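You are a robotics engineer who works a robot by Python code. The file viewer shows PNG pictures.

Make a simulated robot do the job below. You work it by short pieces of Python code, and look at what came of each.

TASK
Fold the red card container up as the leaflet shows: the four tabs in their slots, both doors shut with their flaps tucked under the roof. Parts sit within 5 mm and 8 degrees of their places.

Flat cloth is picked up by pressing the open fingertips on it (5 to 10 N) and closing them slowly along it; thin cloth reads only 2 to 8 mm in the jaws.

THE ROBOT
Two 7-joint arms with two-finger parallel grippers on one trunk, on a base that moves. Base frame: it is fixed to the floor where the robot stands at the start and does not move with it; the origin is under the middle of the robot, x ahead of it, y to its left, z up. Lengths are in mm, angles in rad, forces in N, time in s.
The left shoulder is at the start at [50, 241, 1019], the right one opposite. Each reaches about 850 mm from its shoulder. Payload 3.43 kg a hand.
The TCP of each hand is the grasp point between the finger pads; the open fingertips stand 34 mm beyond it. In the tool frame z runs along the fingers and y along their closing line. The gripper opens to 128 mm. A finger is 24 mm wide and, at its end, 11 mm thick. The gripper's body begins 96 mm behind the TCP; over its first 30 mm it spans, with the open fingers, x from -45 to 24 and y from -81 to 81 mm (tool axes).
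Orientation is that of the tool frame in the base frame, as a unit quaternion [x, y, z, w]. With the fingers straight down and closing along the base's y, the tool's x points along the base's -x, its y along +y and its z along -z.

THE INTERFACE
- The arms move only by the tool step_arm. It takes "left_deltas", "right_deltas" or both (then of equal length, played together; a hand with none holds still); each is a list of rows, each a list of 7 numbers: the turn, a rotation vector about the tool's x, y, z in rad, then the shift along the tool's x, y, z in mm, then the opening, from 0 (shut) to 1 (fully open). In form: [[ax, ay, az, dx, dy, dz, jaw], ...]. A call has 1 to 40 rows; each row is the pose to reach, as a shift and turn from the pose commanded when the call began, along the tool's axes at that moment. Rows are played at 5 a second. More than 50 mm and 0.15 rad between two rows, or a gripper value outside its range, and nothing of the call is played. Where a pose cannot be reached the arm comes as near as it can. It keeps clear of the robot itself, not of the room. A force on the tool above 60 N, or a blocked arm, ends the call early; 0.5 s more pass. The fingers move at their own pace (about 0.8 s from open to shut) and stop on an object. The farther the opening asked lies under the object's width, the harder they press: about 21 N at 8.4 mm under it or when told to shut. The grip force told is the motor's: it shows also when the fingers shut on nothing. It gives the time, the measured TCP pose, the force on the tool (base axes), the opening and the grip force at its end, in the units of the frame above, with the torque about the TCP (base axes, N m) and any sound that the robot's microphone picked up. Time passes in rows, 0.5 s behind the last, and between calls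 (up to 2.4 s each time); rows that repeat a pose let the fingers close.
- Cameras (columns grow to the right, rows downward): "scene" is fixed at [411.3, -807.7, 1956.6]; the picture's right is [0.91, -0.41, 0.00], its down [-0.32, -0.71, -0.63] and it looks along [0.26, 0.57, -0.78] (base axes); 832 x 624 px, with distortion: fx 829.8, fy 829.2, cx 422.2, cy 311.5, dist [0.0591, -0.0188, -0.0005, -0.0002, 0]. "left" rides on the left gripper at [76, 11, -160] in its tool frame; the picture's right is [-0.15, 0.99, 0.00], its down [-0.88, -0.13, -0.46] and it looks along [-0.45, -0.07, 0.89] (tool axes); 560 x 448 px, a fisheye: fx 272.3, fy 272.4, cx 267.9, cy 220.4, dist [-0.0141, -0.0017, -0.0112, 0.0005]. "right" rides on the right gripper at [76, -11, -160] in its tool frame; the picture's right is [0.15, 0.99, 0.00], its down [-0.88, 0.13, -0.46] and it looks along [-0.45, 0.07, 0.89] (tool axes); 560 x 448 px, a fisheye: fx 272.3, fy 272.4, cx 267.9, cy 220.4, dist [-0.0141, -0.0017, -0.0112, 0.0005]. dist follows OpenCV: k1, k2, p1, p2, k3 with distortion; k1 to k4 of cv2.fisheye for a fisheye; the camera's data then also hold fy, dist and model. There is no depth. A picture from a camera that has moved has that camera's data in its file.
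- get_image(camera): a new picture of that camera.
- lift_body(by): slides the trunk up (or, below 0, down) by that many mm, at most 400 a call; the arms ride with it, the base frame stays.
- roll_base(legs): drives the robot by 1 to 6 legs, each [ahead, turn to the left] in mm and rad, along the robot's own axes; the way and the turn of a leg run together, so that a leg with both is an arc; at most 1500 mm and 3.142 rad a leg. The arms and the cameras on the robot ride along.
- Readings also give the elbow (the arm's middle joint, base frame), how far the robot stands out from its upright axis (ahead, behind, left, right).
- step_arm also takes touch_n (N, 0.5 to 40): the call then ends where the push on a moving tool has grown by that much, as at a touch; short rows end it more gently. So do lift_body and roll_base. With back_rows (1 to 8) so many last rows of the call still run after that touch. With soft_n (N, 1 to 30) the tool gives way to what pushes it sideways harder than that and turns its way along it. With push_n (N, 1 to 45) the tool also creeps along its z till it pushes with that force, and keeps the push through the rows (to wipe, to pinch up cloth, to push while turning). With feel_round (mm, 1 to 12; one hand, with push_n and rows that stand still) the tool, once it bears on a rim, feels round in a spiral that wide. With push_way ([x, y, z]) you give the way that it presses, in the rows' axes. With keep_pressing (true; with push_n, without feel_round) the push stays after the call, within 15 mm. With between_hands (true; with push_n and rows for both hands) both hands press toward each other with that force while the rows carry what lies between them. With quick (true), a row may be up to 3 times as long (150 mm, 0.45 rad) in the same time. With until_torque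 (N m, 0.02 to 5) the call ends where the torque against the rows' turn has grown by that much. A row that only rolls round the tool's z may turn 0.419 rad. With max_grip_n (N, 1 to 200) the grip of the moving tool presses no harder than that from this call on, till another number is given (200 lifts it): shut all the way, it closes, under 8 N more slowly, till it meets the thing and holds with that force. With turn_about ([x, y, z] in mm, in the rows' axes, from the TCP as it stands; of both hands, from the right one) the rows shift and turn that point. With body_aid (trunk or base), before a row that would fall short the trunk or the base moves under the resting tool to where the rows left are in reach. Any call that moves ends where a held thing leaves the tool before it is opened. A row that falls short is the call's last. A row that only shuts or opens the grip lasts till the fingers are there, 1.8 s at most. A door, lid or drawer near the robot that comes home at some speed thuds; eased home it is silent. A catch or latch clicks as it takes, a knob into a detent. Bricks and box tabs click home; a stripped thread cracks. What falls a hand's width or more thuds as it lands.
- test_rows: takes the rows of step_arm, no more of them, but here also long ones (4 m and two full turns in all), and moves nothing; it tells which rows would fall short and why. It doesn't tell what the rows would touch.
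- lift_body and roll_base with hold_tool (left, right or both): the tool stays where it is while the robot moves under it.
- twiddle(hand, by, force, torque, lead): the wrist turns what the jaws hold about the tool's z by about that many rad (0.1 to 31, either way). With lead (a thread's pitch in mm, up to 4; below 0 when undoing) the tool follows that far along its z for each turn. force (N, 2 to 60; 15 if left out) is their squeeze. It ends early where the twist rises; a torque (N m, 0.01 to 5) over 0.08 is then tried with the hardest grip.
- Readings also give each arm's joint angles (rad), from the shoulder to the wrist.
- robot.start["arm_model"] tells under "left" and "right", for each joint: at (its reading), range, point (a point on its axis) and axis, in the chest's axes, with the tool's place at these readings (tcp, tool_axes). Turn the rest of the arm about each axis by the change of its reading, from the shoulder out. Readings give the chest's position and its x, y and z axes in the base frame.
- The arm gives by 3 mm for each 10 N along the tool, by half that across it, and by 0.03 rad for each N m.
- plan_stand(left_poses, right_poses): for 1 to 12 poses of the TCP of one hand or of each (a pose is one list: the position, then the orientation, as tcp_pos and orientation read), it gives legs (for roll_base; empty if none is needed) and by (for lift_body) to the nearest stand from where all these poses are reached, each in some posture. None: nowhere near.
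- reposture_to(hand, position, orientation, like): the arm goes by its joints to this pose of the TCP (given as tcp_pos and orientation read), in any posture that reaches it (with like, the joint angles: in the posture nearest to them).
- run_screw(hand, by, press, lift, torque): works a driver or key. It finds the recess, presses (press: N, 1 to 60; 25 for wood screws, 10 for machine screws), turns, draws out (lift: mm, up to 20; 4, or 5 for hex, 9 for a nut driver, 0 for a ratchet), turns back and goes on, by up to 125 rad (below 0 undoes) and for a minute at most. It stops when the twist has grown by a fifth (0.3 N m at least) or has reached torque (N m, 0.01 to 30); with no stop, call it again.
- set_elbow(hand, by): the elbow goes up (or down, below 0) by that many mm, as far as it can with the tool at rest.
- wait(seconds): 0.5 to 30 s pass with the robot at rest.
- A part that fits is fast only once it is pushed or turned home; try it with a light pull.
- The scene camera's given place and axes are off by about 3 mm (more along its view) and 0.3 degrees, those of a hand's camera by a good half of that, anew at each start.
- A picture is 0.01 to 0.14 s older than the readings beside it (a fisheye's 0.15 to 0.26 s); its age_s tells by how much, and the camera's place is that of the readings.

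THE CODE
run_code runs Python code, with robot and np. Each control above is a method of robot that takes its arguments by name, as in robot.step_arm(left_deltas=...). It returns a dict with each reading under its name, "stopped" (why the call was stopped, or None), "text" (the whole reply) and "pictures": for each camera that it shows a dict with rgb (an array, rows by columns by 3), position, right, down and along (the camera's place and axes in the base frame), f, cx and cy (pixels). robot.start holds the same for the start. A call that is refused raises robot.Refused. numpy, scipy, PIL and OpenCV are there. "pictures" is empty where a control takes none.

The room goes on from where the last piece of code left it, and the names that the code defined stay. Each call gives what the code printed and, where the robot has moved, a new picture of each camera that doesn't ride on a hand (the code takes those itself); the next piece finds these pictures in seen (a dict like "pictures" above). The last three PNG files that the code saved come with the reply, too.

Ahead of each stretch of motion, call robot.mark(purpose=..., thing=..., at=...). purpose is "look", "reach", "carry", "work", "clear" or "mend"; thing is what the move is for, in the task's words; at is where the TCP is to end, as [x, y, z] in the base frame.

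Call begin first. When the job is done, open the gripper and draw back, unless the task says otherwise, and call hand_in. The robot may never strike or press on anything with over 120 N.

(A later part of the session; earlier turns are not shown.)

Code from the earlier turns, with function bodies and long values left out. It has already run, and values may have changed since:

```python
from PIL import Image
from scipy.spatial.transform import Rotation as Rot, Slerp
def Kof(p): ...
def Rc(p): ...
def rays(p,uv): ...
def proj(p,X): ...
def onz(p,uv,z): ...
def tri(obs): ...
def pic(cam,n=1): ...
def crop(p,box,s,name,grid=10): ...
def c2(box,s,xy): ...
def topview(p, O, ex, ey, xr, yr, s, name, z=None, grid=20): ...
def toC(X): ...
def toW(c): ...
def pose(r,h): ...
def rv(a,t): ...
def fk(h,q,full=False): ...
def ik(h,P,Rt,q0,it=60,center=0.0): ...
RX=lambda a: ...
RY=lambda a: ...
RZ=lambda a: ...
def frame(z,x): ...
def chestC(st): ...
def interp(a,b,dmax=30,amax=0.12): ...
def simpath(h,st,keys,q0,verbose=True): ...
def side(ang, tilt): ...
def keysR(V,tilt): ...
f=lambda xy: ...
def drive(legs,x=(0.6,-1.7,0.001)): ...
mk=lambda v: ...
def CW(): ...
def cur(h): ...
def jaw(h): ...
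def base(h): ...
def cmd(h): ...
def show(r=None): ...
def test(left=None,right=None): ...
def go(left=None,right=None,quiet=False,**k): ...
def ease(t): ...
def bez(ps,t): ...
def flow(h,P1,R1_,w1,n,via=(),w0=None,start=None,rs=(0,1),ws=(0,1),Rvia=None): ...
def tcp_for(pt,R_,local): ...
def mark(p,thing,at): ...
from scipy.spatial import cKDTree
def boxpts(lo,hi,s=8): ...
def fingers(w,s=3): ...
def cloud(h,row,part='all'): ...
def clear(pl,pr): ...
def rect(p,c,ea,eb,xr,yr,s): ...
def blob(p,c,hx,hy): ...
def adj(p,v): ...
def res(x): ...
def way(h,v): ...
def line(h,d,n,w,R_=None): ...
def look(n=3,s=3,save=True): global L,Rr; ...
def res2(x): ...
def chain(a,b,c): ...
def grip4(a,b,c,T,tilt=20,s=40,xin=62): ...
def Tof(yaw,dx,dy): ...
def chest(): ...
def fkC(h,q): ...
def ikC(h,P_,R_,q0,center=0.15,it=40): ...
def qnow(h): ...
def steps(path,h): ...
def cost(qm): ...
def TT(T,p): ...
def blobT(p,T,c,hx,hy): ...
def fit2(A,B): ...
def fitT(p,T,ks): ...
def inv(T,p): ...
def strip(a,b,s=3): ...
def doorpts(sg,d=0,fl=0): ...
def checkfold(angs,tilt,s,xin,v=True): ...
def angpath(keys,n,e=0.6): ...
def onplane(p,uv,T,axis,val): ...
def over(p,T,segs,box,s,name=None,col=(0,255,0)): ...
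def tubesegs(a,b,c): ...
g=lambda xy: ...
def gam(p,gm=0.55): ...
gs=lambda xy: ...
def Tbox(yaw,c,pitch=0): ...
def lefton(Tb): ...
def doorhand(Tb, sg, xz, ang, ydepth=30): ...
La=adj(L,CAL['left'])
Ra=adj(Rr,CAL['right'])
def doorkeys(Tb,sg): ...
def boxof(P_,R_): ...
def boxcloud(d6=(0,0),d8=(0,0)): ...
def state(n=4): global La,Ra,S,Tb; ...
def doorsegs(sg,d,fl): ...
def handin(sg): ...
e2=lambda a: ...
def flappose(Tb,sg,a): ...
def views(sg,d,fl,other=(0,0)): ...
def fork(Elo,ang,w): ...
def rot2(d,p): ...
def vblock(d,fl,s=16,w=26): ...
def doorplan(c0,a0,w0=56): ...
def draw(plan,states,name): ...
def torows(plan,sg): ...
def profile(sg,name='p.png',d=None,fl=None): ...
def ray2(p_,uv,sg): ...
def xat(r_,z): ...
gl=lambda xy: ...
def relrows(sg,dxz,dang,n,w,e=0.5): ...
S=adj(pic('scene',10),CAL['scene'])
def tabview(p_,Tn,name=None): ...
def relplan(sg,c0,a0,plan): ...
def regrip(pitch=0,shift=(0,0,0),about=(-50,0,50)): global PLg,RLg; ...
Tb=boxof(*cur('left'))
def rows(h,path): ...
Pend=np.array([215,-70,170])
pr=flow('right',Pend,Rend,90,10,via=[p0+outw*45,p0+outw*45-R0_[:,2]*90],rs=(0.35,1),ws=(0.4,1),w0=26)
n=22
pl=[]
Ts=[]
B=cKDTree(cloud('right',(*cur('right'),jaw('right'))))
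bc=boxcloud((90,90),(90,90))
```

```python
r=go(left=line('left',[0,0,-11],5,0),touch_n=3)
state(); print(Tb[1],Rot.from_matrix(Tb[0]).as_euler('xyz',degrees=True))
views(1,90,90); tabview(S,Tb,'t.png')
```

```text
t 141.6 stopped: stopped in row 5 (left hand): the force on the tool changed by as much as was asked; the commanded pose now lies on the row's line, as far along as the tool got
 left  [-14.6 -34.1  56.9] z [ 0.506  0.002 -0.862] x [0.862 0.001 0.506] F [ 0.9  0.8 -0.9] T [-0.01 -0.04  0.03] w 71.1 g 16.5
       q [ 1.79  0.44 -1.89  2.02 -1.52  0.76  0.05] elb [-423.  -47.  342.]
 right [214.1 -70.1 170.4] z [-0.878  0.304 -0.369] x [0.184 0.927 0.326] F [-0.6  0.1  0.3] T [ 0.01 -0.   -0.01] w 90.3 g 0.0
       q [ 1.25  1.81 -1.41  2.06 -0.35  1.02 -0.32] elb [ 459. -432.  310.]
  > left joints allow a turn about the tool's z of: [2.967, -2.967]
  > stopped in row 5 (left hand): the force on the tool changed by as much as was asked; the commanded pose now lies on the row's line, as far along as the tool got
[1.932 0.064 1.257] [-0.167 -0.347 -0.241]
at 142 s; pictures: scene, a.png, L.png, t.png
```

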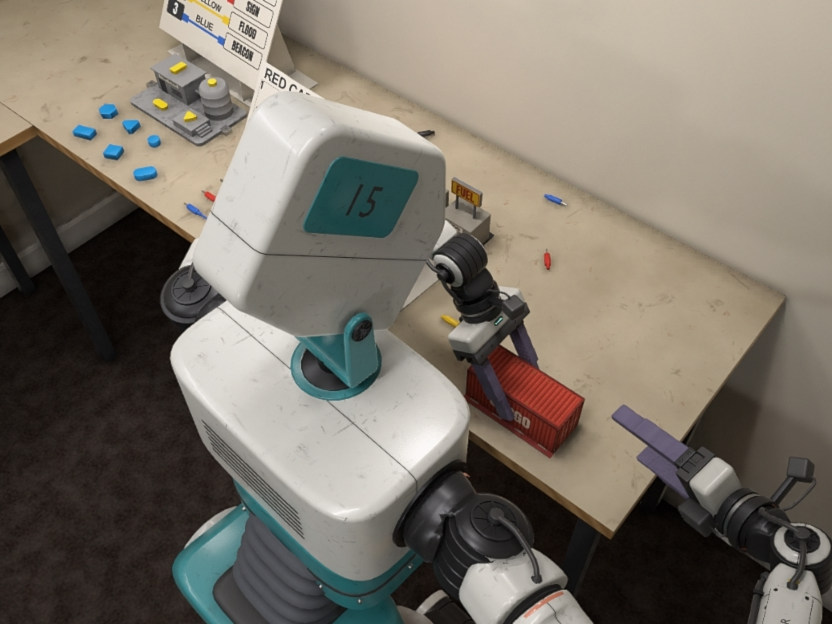

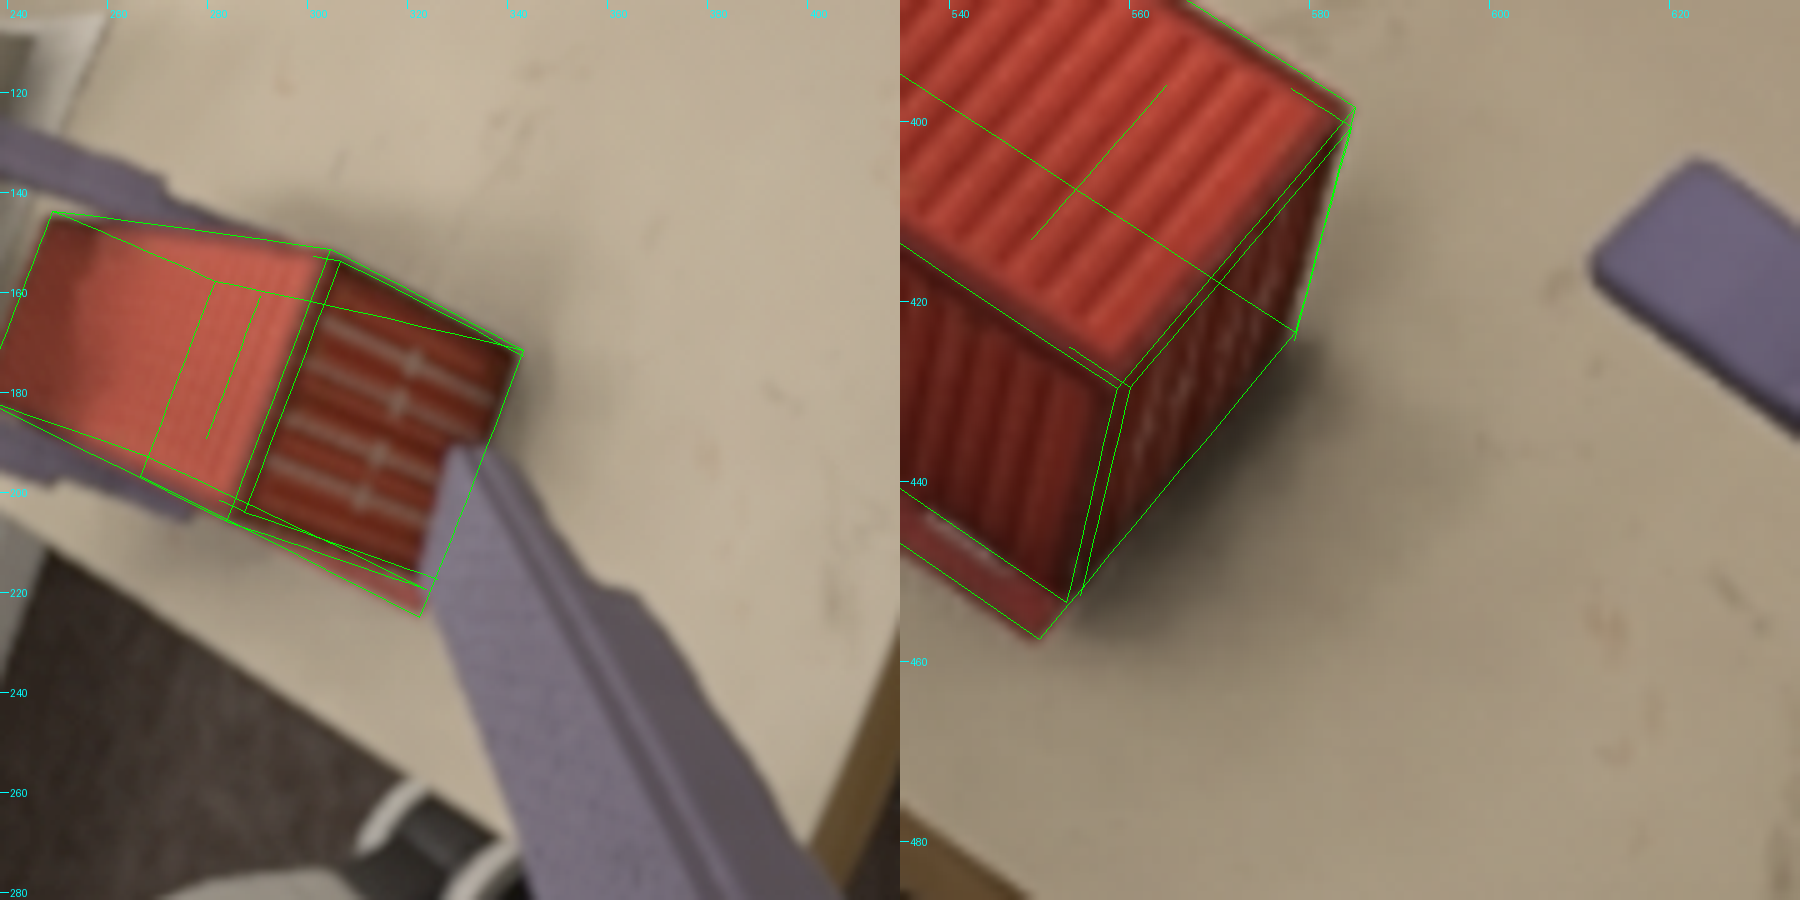

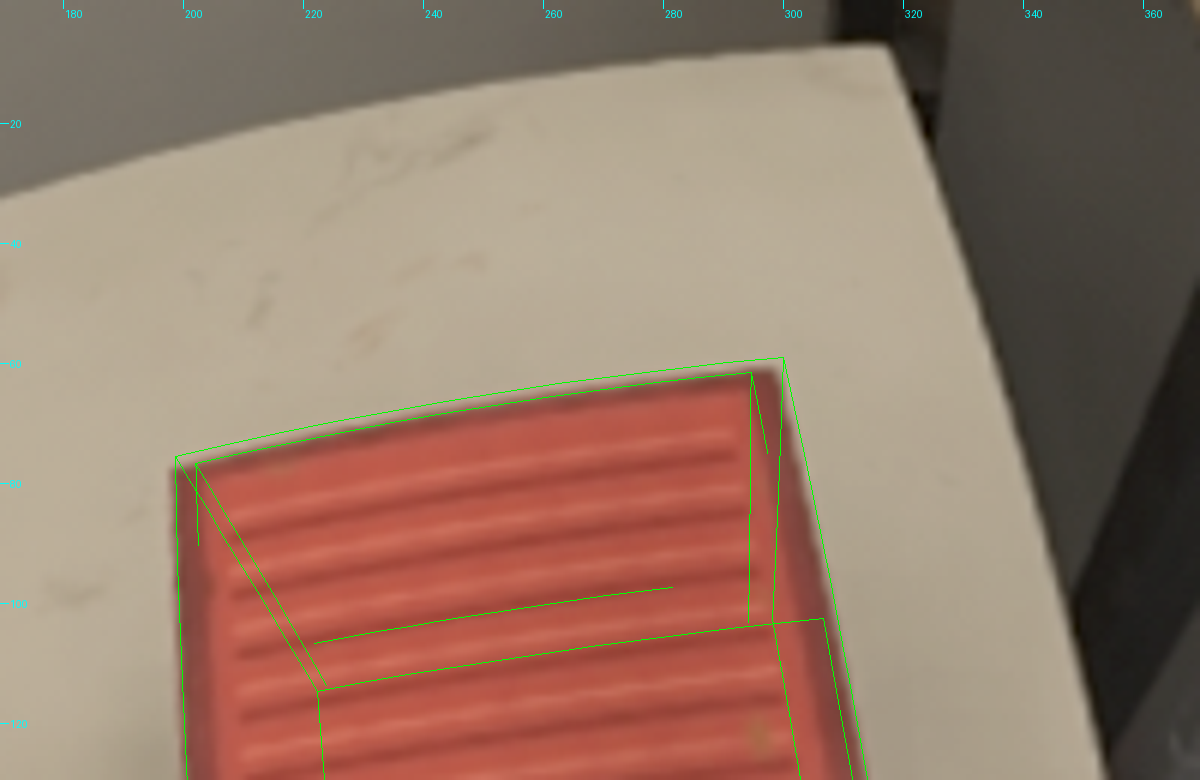

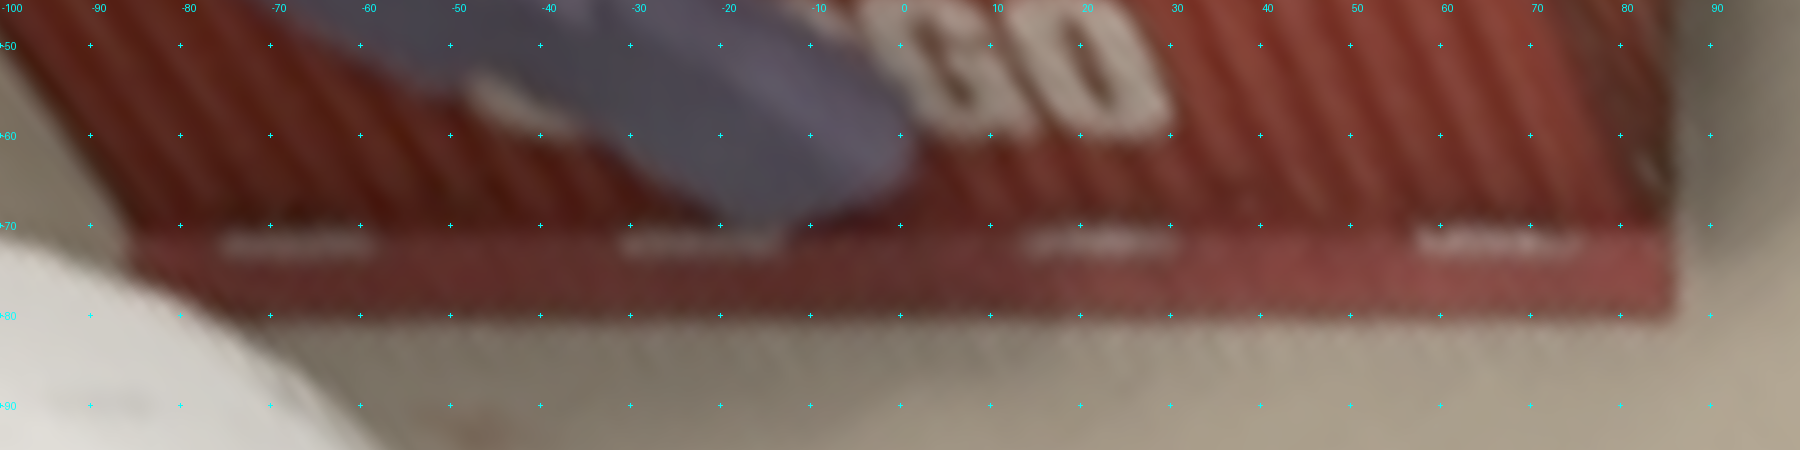

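```python
Tfin=Tb
p0,R0_=cmd('left')
Pl=np.array([-105,-100,185])
pl0=[(p0,R0_,100)]
pl=flow('left',Pl,RY(8)@R0_,110,11,via=[p0+[-10,0,75],p0+[-30,0,120]],w0=100,rs=(0.4,1))
clear(pl0+pl,None)
B=cKDTree(TT(Tfin,bc));print([round(B.query(cloud('left',a))[0].min()) for a in pl0+pl],pl[-1][1][:,2],steps(pl,'left'))
test(left=pl0+pl)
```

```text
clear hh,leafL,leafR,bodyL,bodyR,zL,zR [165.7 116.  448.3 124.1 999.   21.4 105.1] [0 0 0 0 0 0 0]
[13, 14, 14, 15, 17, 31, 45, 57, 66, 72, 75, 78] [ 0.381  0.002 -0.924] (np.float64(20.905504870473), np.float64(0.029529368513679887))
TEST every row is in reach
at 142 s; pictures: scene
```

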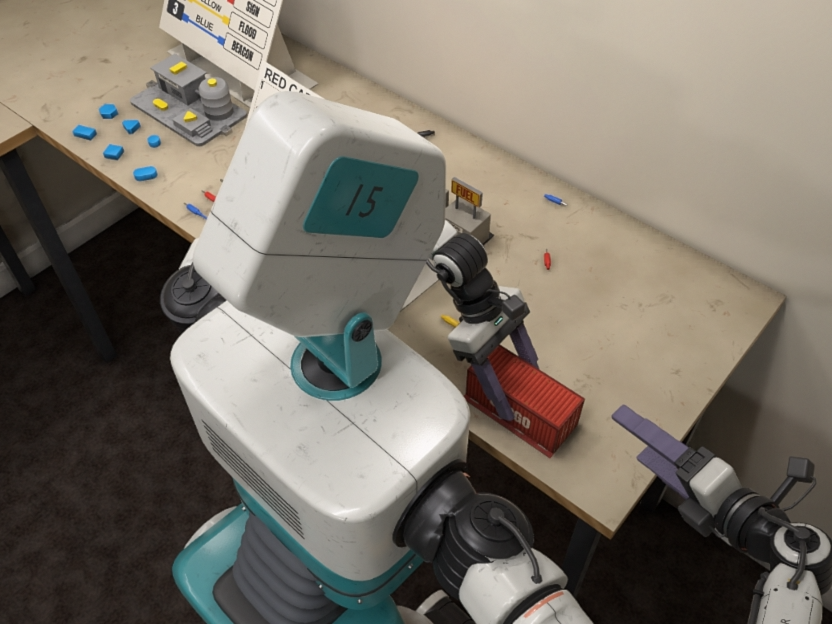

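```python
pl=flow('left',Pl,R0_,110,11,via=[p0+[-10,0,75],p0+[-30,0,120]],w0=100)
o=clear(pl0+pl,None);assert o[:,1].min()>80
t=test(left=pl0+pl);assert 'every row' in t['text']
mark('clear','red card container',Pl)
r=go(left=pl0+pl)
state(8); Tb=Tfin
s_=tubesegs(90,90,90)
c=toW(TT(Tb,[0,-35,38]));out=[];out2=[]
for p_,hw,s in((gam(La,0.7),110,4),(S,88,5),(gam(Ra,0.7),88,5)):
    u,v=proj(p_,c)[0].round().astype(int);b=(int(u-hw),int(v-hw),int(u+hw),int(v+hw));out.append(over(p_,Tb,s_,b,s));out2.append(over(p_,Tb,[],b,s))
Image.fromarray(np.hstack(out[:2])).save('a.png');Image.fromarray(np.hstack(out2[::2])).save('b.png')
Image.fromarray(np.vstack([tabview(S,Tb),tabview(La,Tb)])).save('t.png')
```

```text
clear hh,leafL,leafR,bodyL,bodyR,zL,zR [165.7 116.  448.3 124.1 999.   21.4 105.1] [0 0 0 0 0 0 0]
TEST every row is in reach
t 145.0 stopped: None
 left  [-106.2 -100.3  187.1] z [ 0.506  0.012 -0.863] x [0.863 0.003 0.506] F [ 0.1  0.3 -0.8] T [ 0.02 -0.03  0.  ] w 110.3 g 0.2
       q [ 2.05  0.83 -1.64  2.35 -1.16  1.02  0.01] elb [-527. -122.  391.]
 right [214.1 -70.  170.4] z [-0.879  0.302 -0.368] x [0.183 0.928 0.324] F [ 0.6 -0.3 -0.6] T [ 0.03  0.01 -0.01] w 90.3 g 0.1
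       q [ 1.25  1.8  -1.41  2.06 -0.35  1.02 -0.32] elb [ 459. -432.  310.]
  > left joints allow a turn about the tool's z of: [3.142, -4.014]
at 145 s; pictures: scene, a.png, b.png, t.png
```

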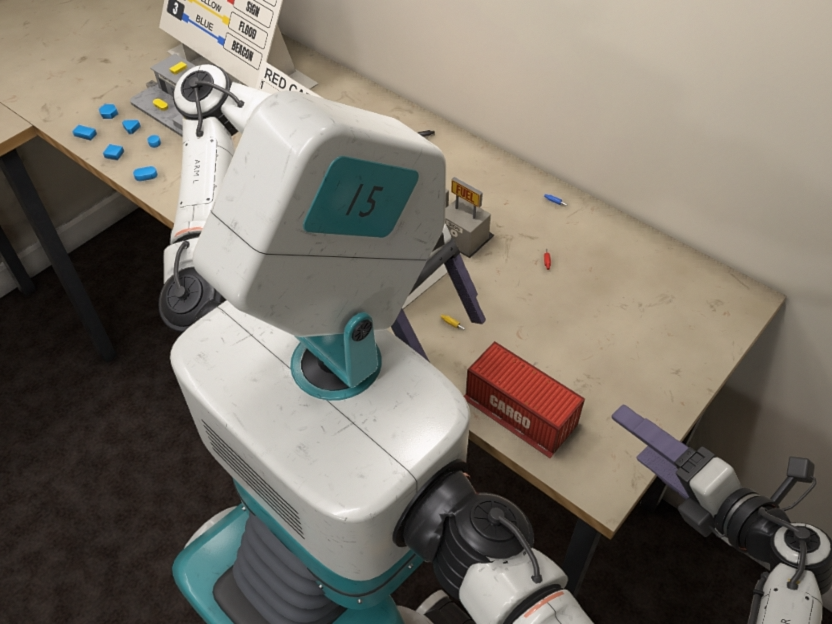

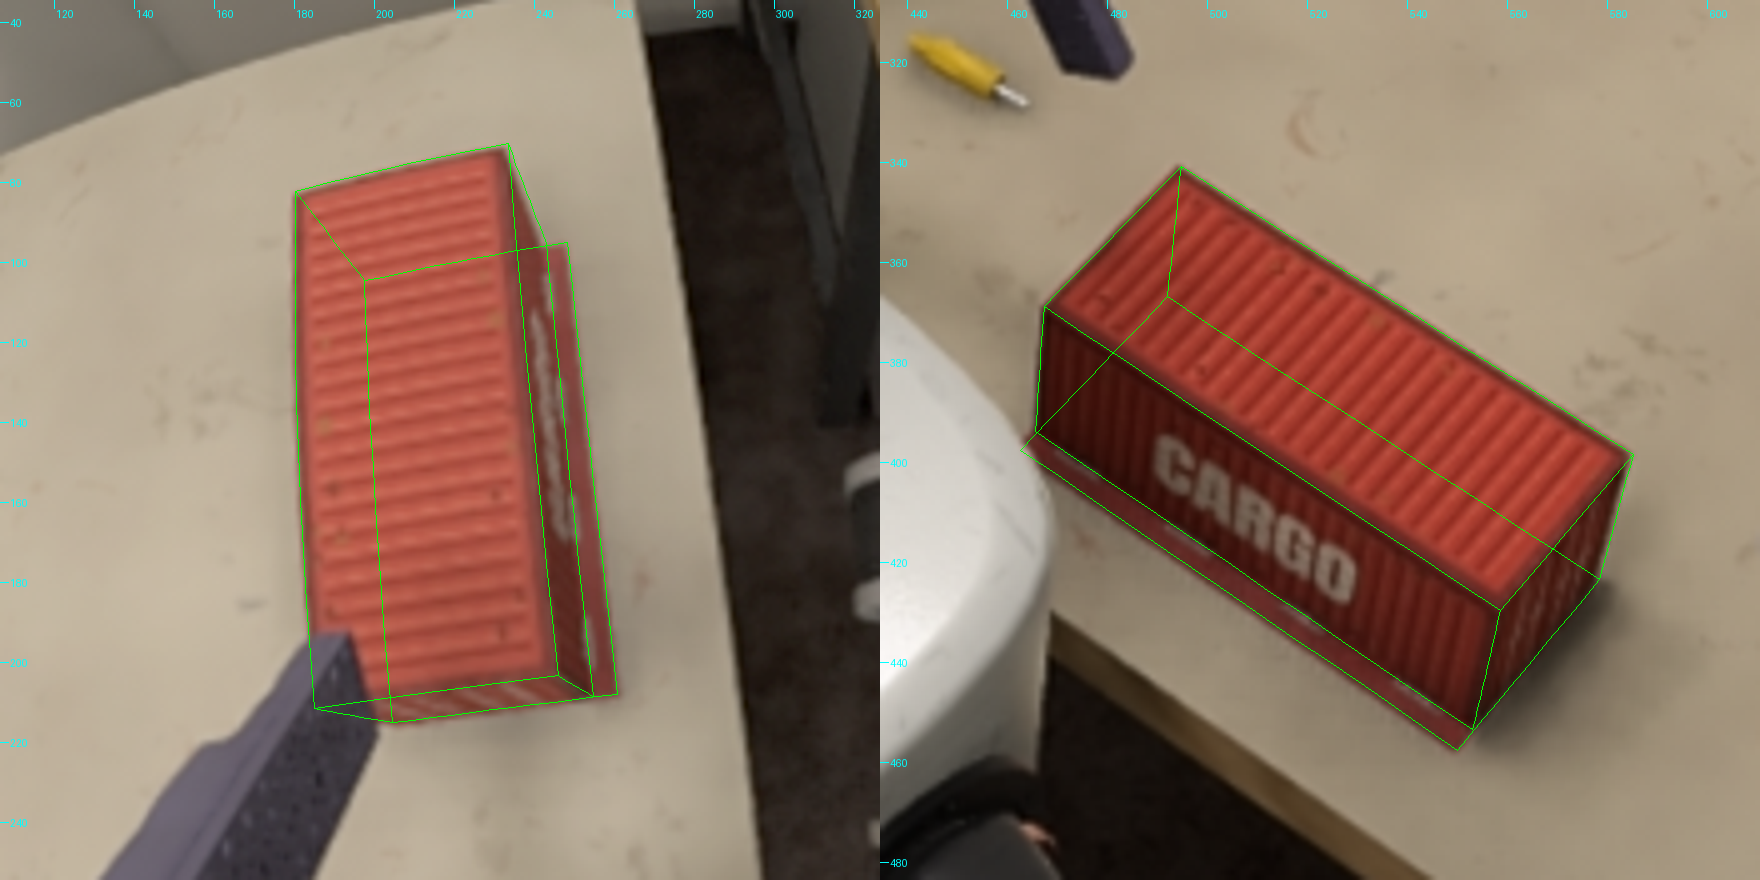

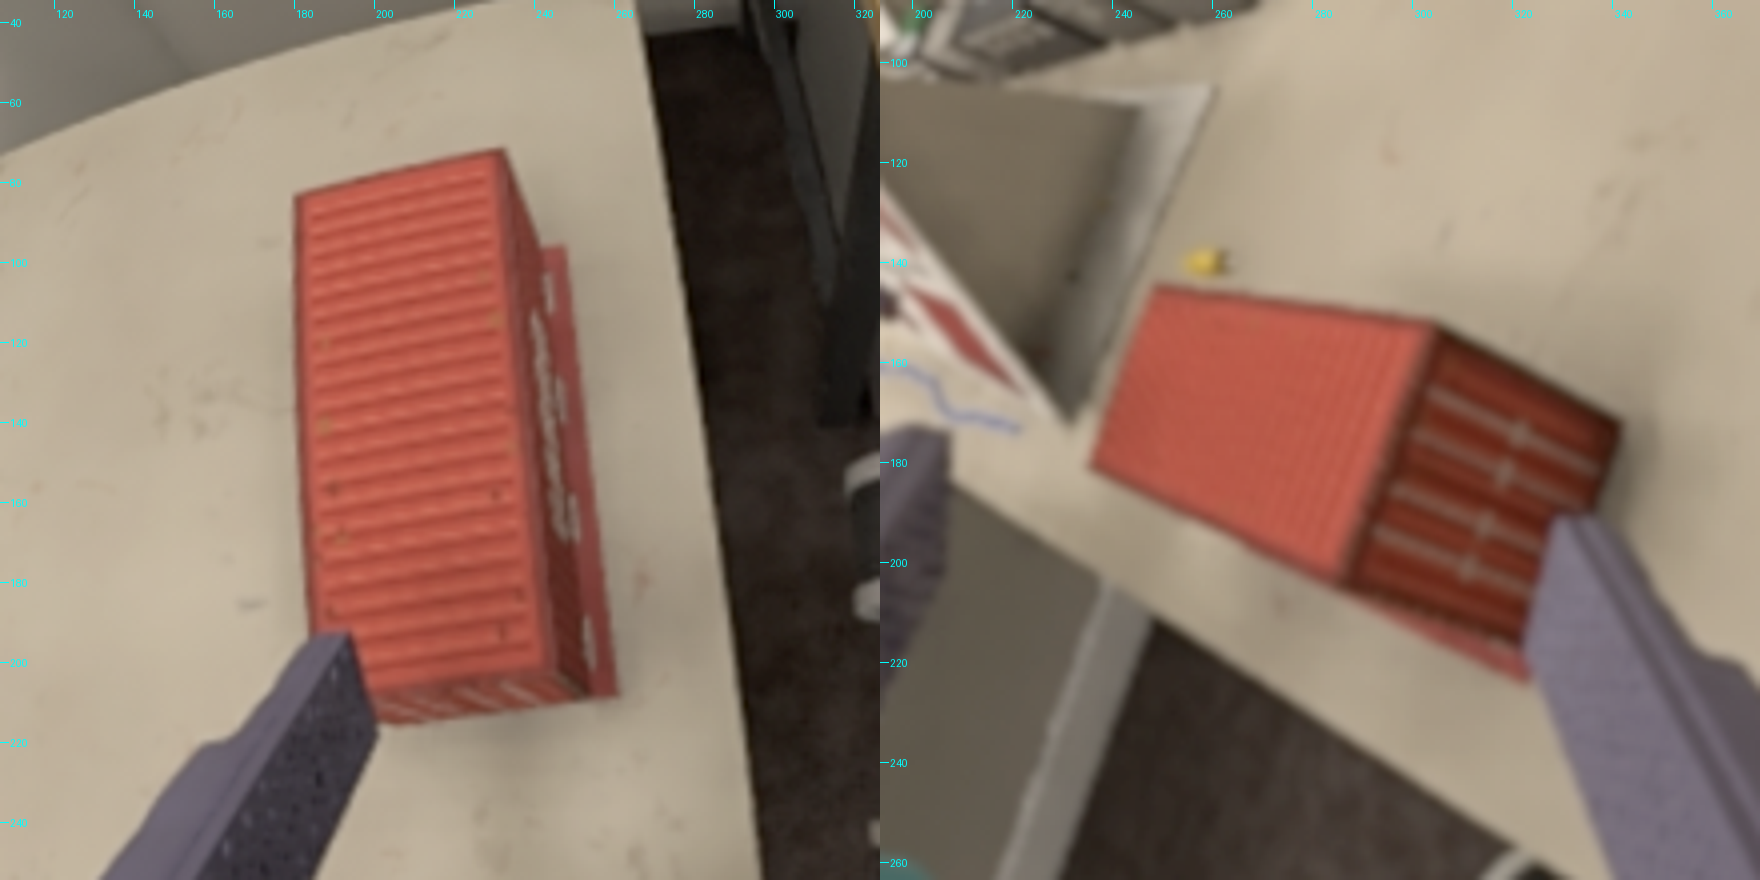

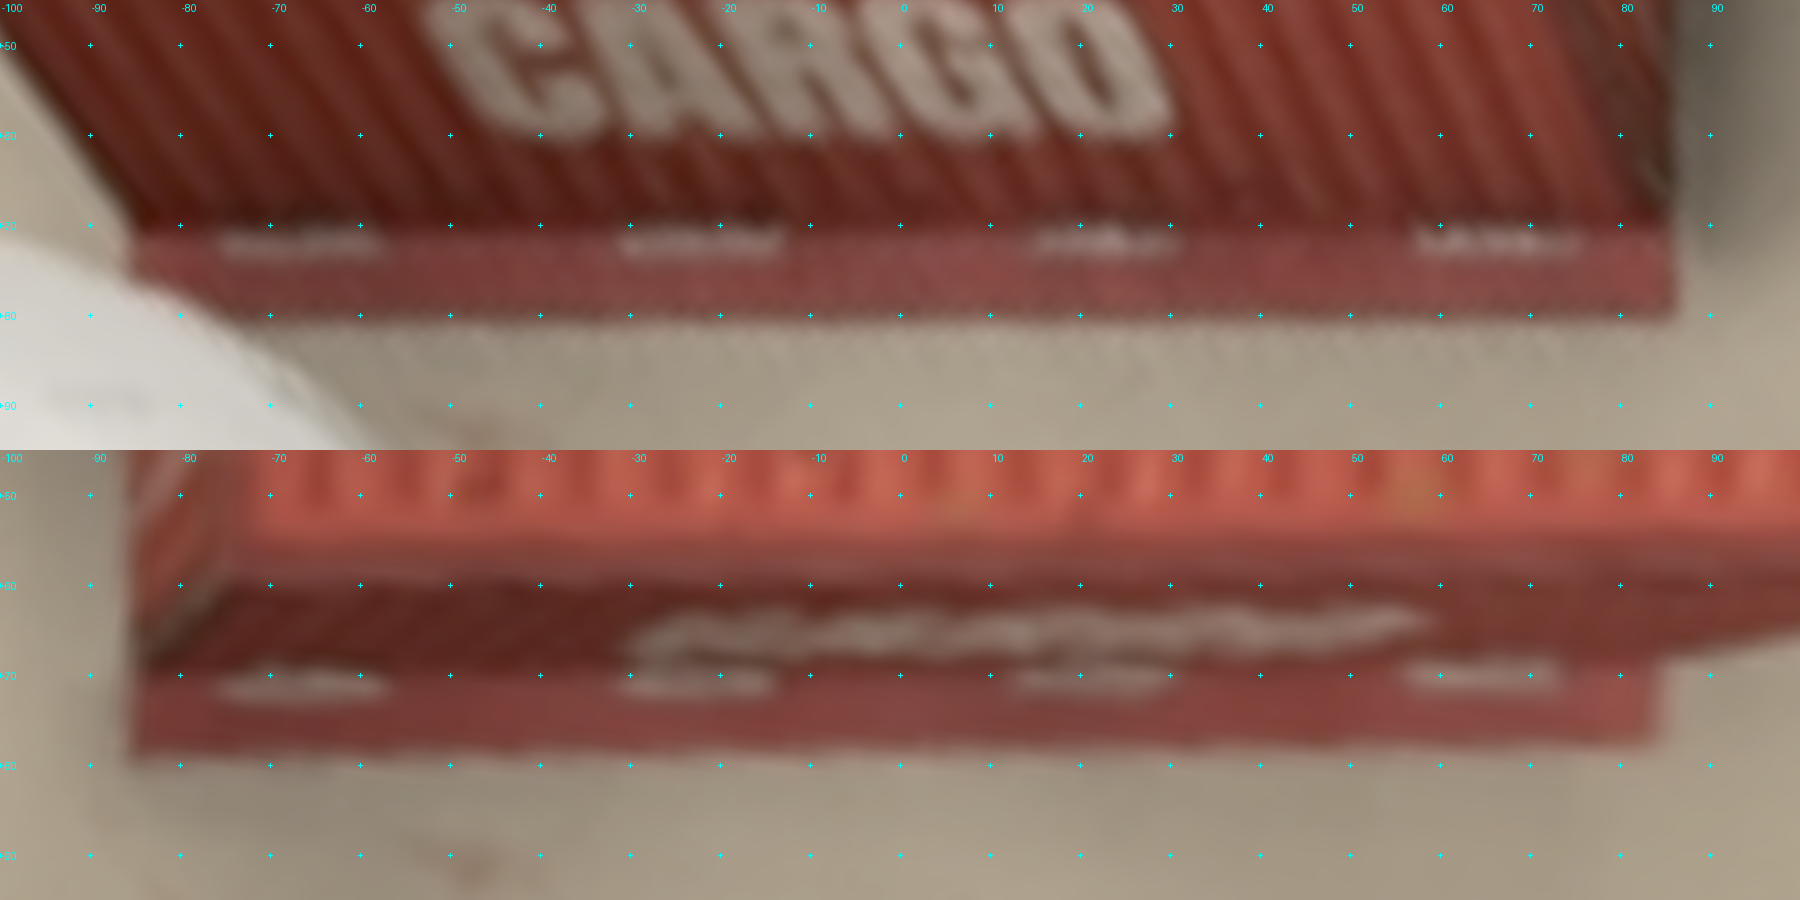

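```python
A=robot.start['pictures']['scene']['rgb'];state(8);Tb=Tfin
Image.fromarray(np.hstack([A,np.clip(S['rgb'],0,255).astype(np.uint8)])).save('cmp.png')
ims=[]
for p_,sg in((gam(La,0.7),-1),(gam(S,0.7),-1),(gam(S,0.7),1)):
    u,v=proj(p_,toW(TT(Tb,[sg*84,-38,38])))[0].round().astype(int);hw=42
    ims.append(over(p_,Tb,[],(int(u-hw),int(v-hw),int(u+hw),int(v+hw)),7))
Image.fromarray(np.hstack(ims)).save('d.png')
```

```text
at 145 s; pictures: cmp.png, d.png
```

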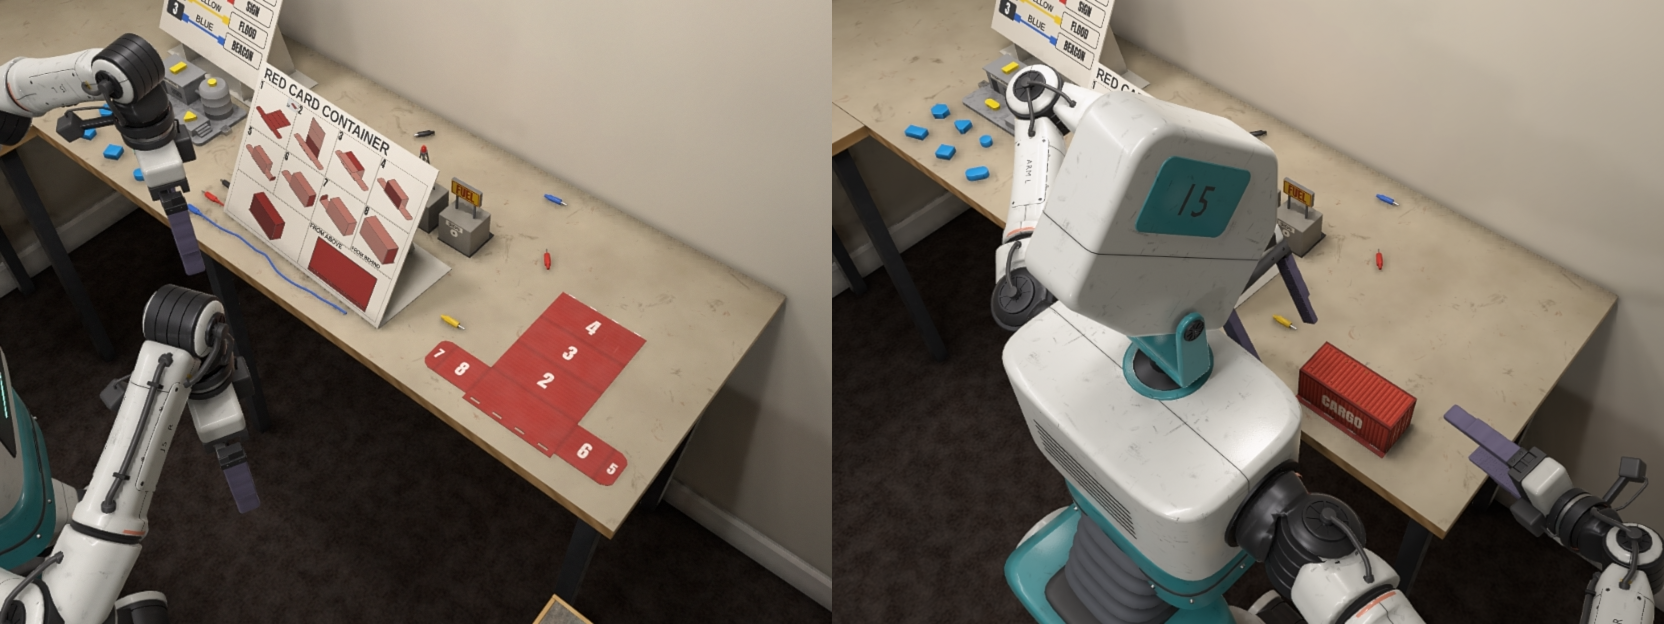

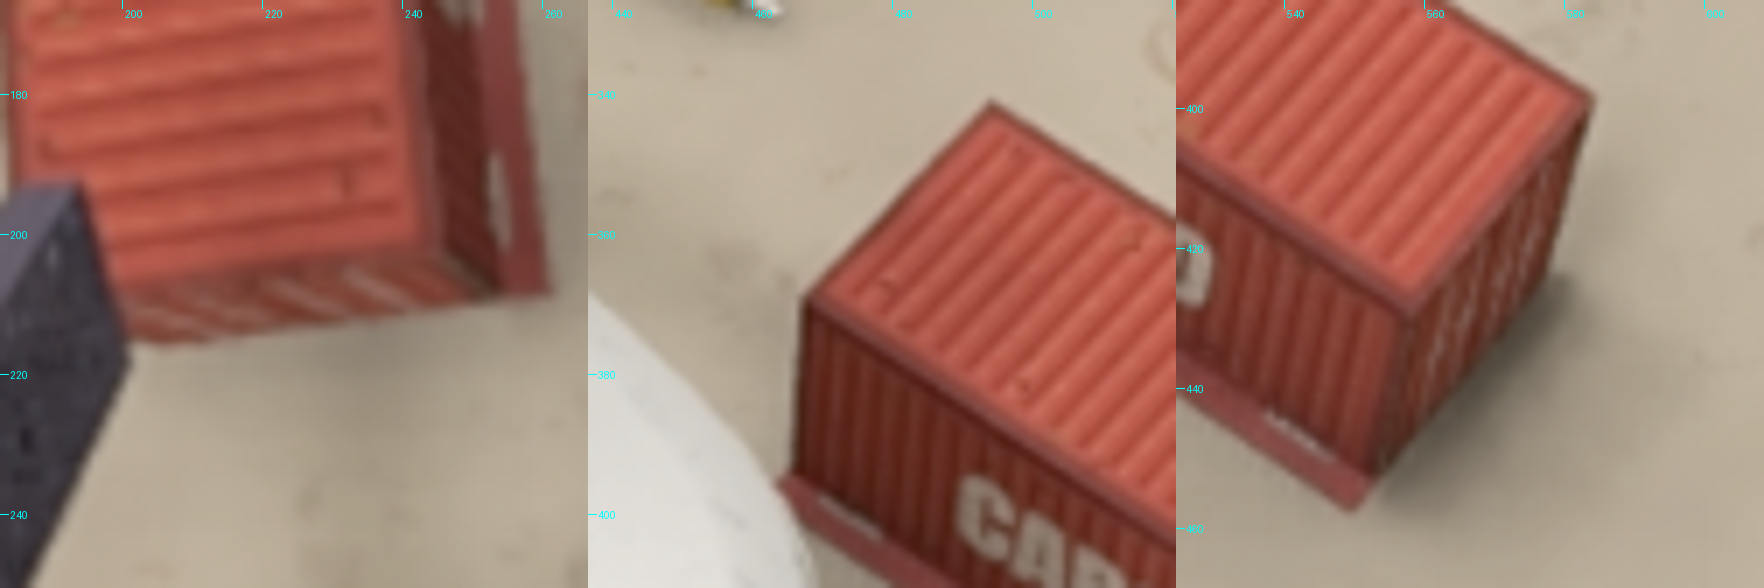

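Request:
hand_in()

```text
Handed in.
```

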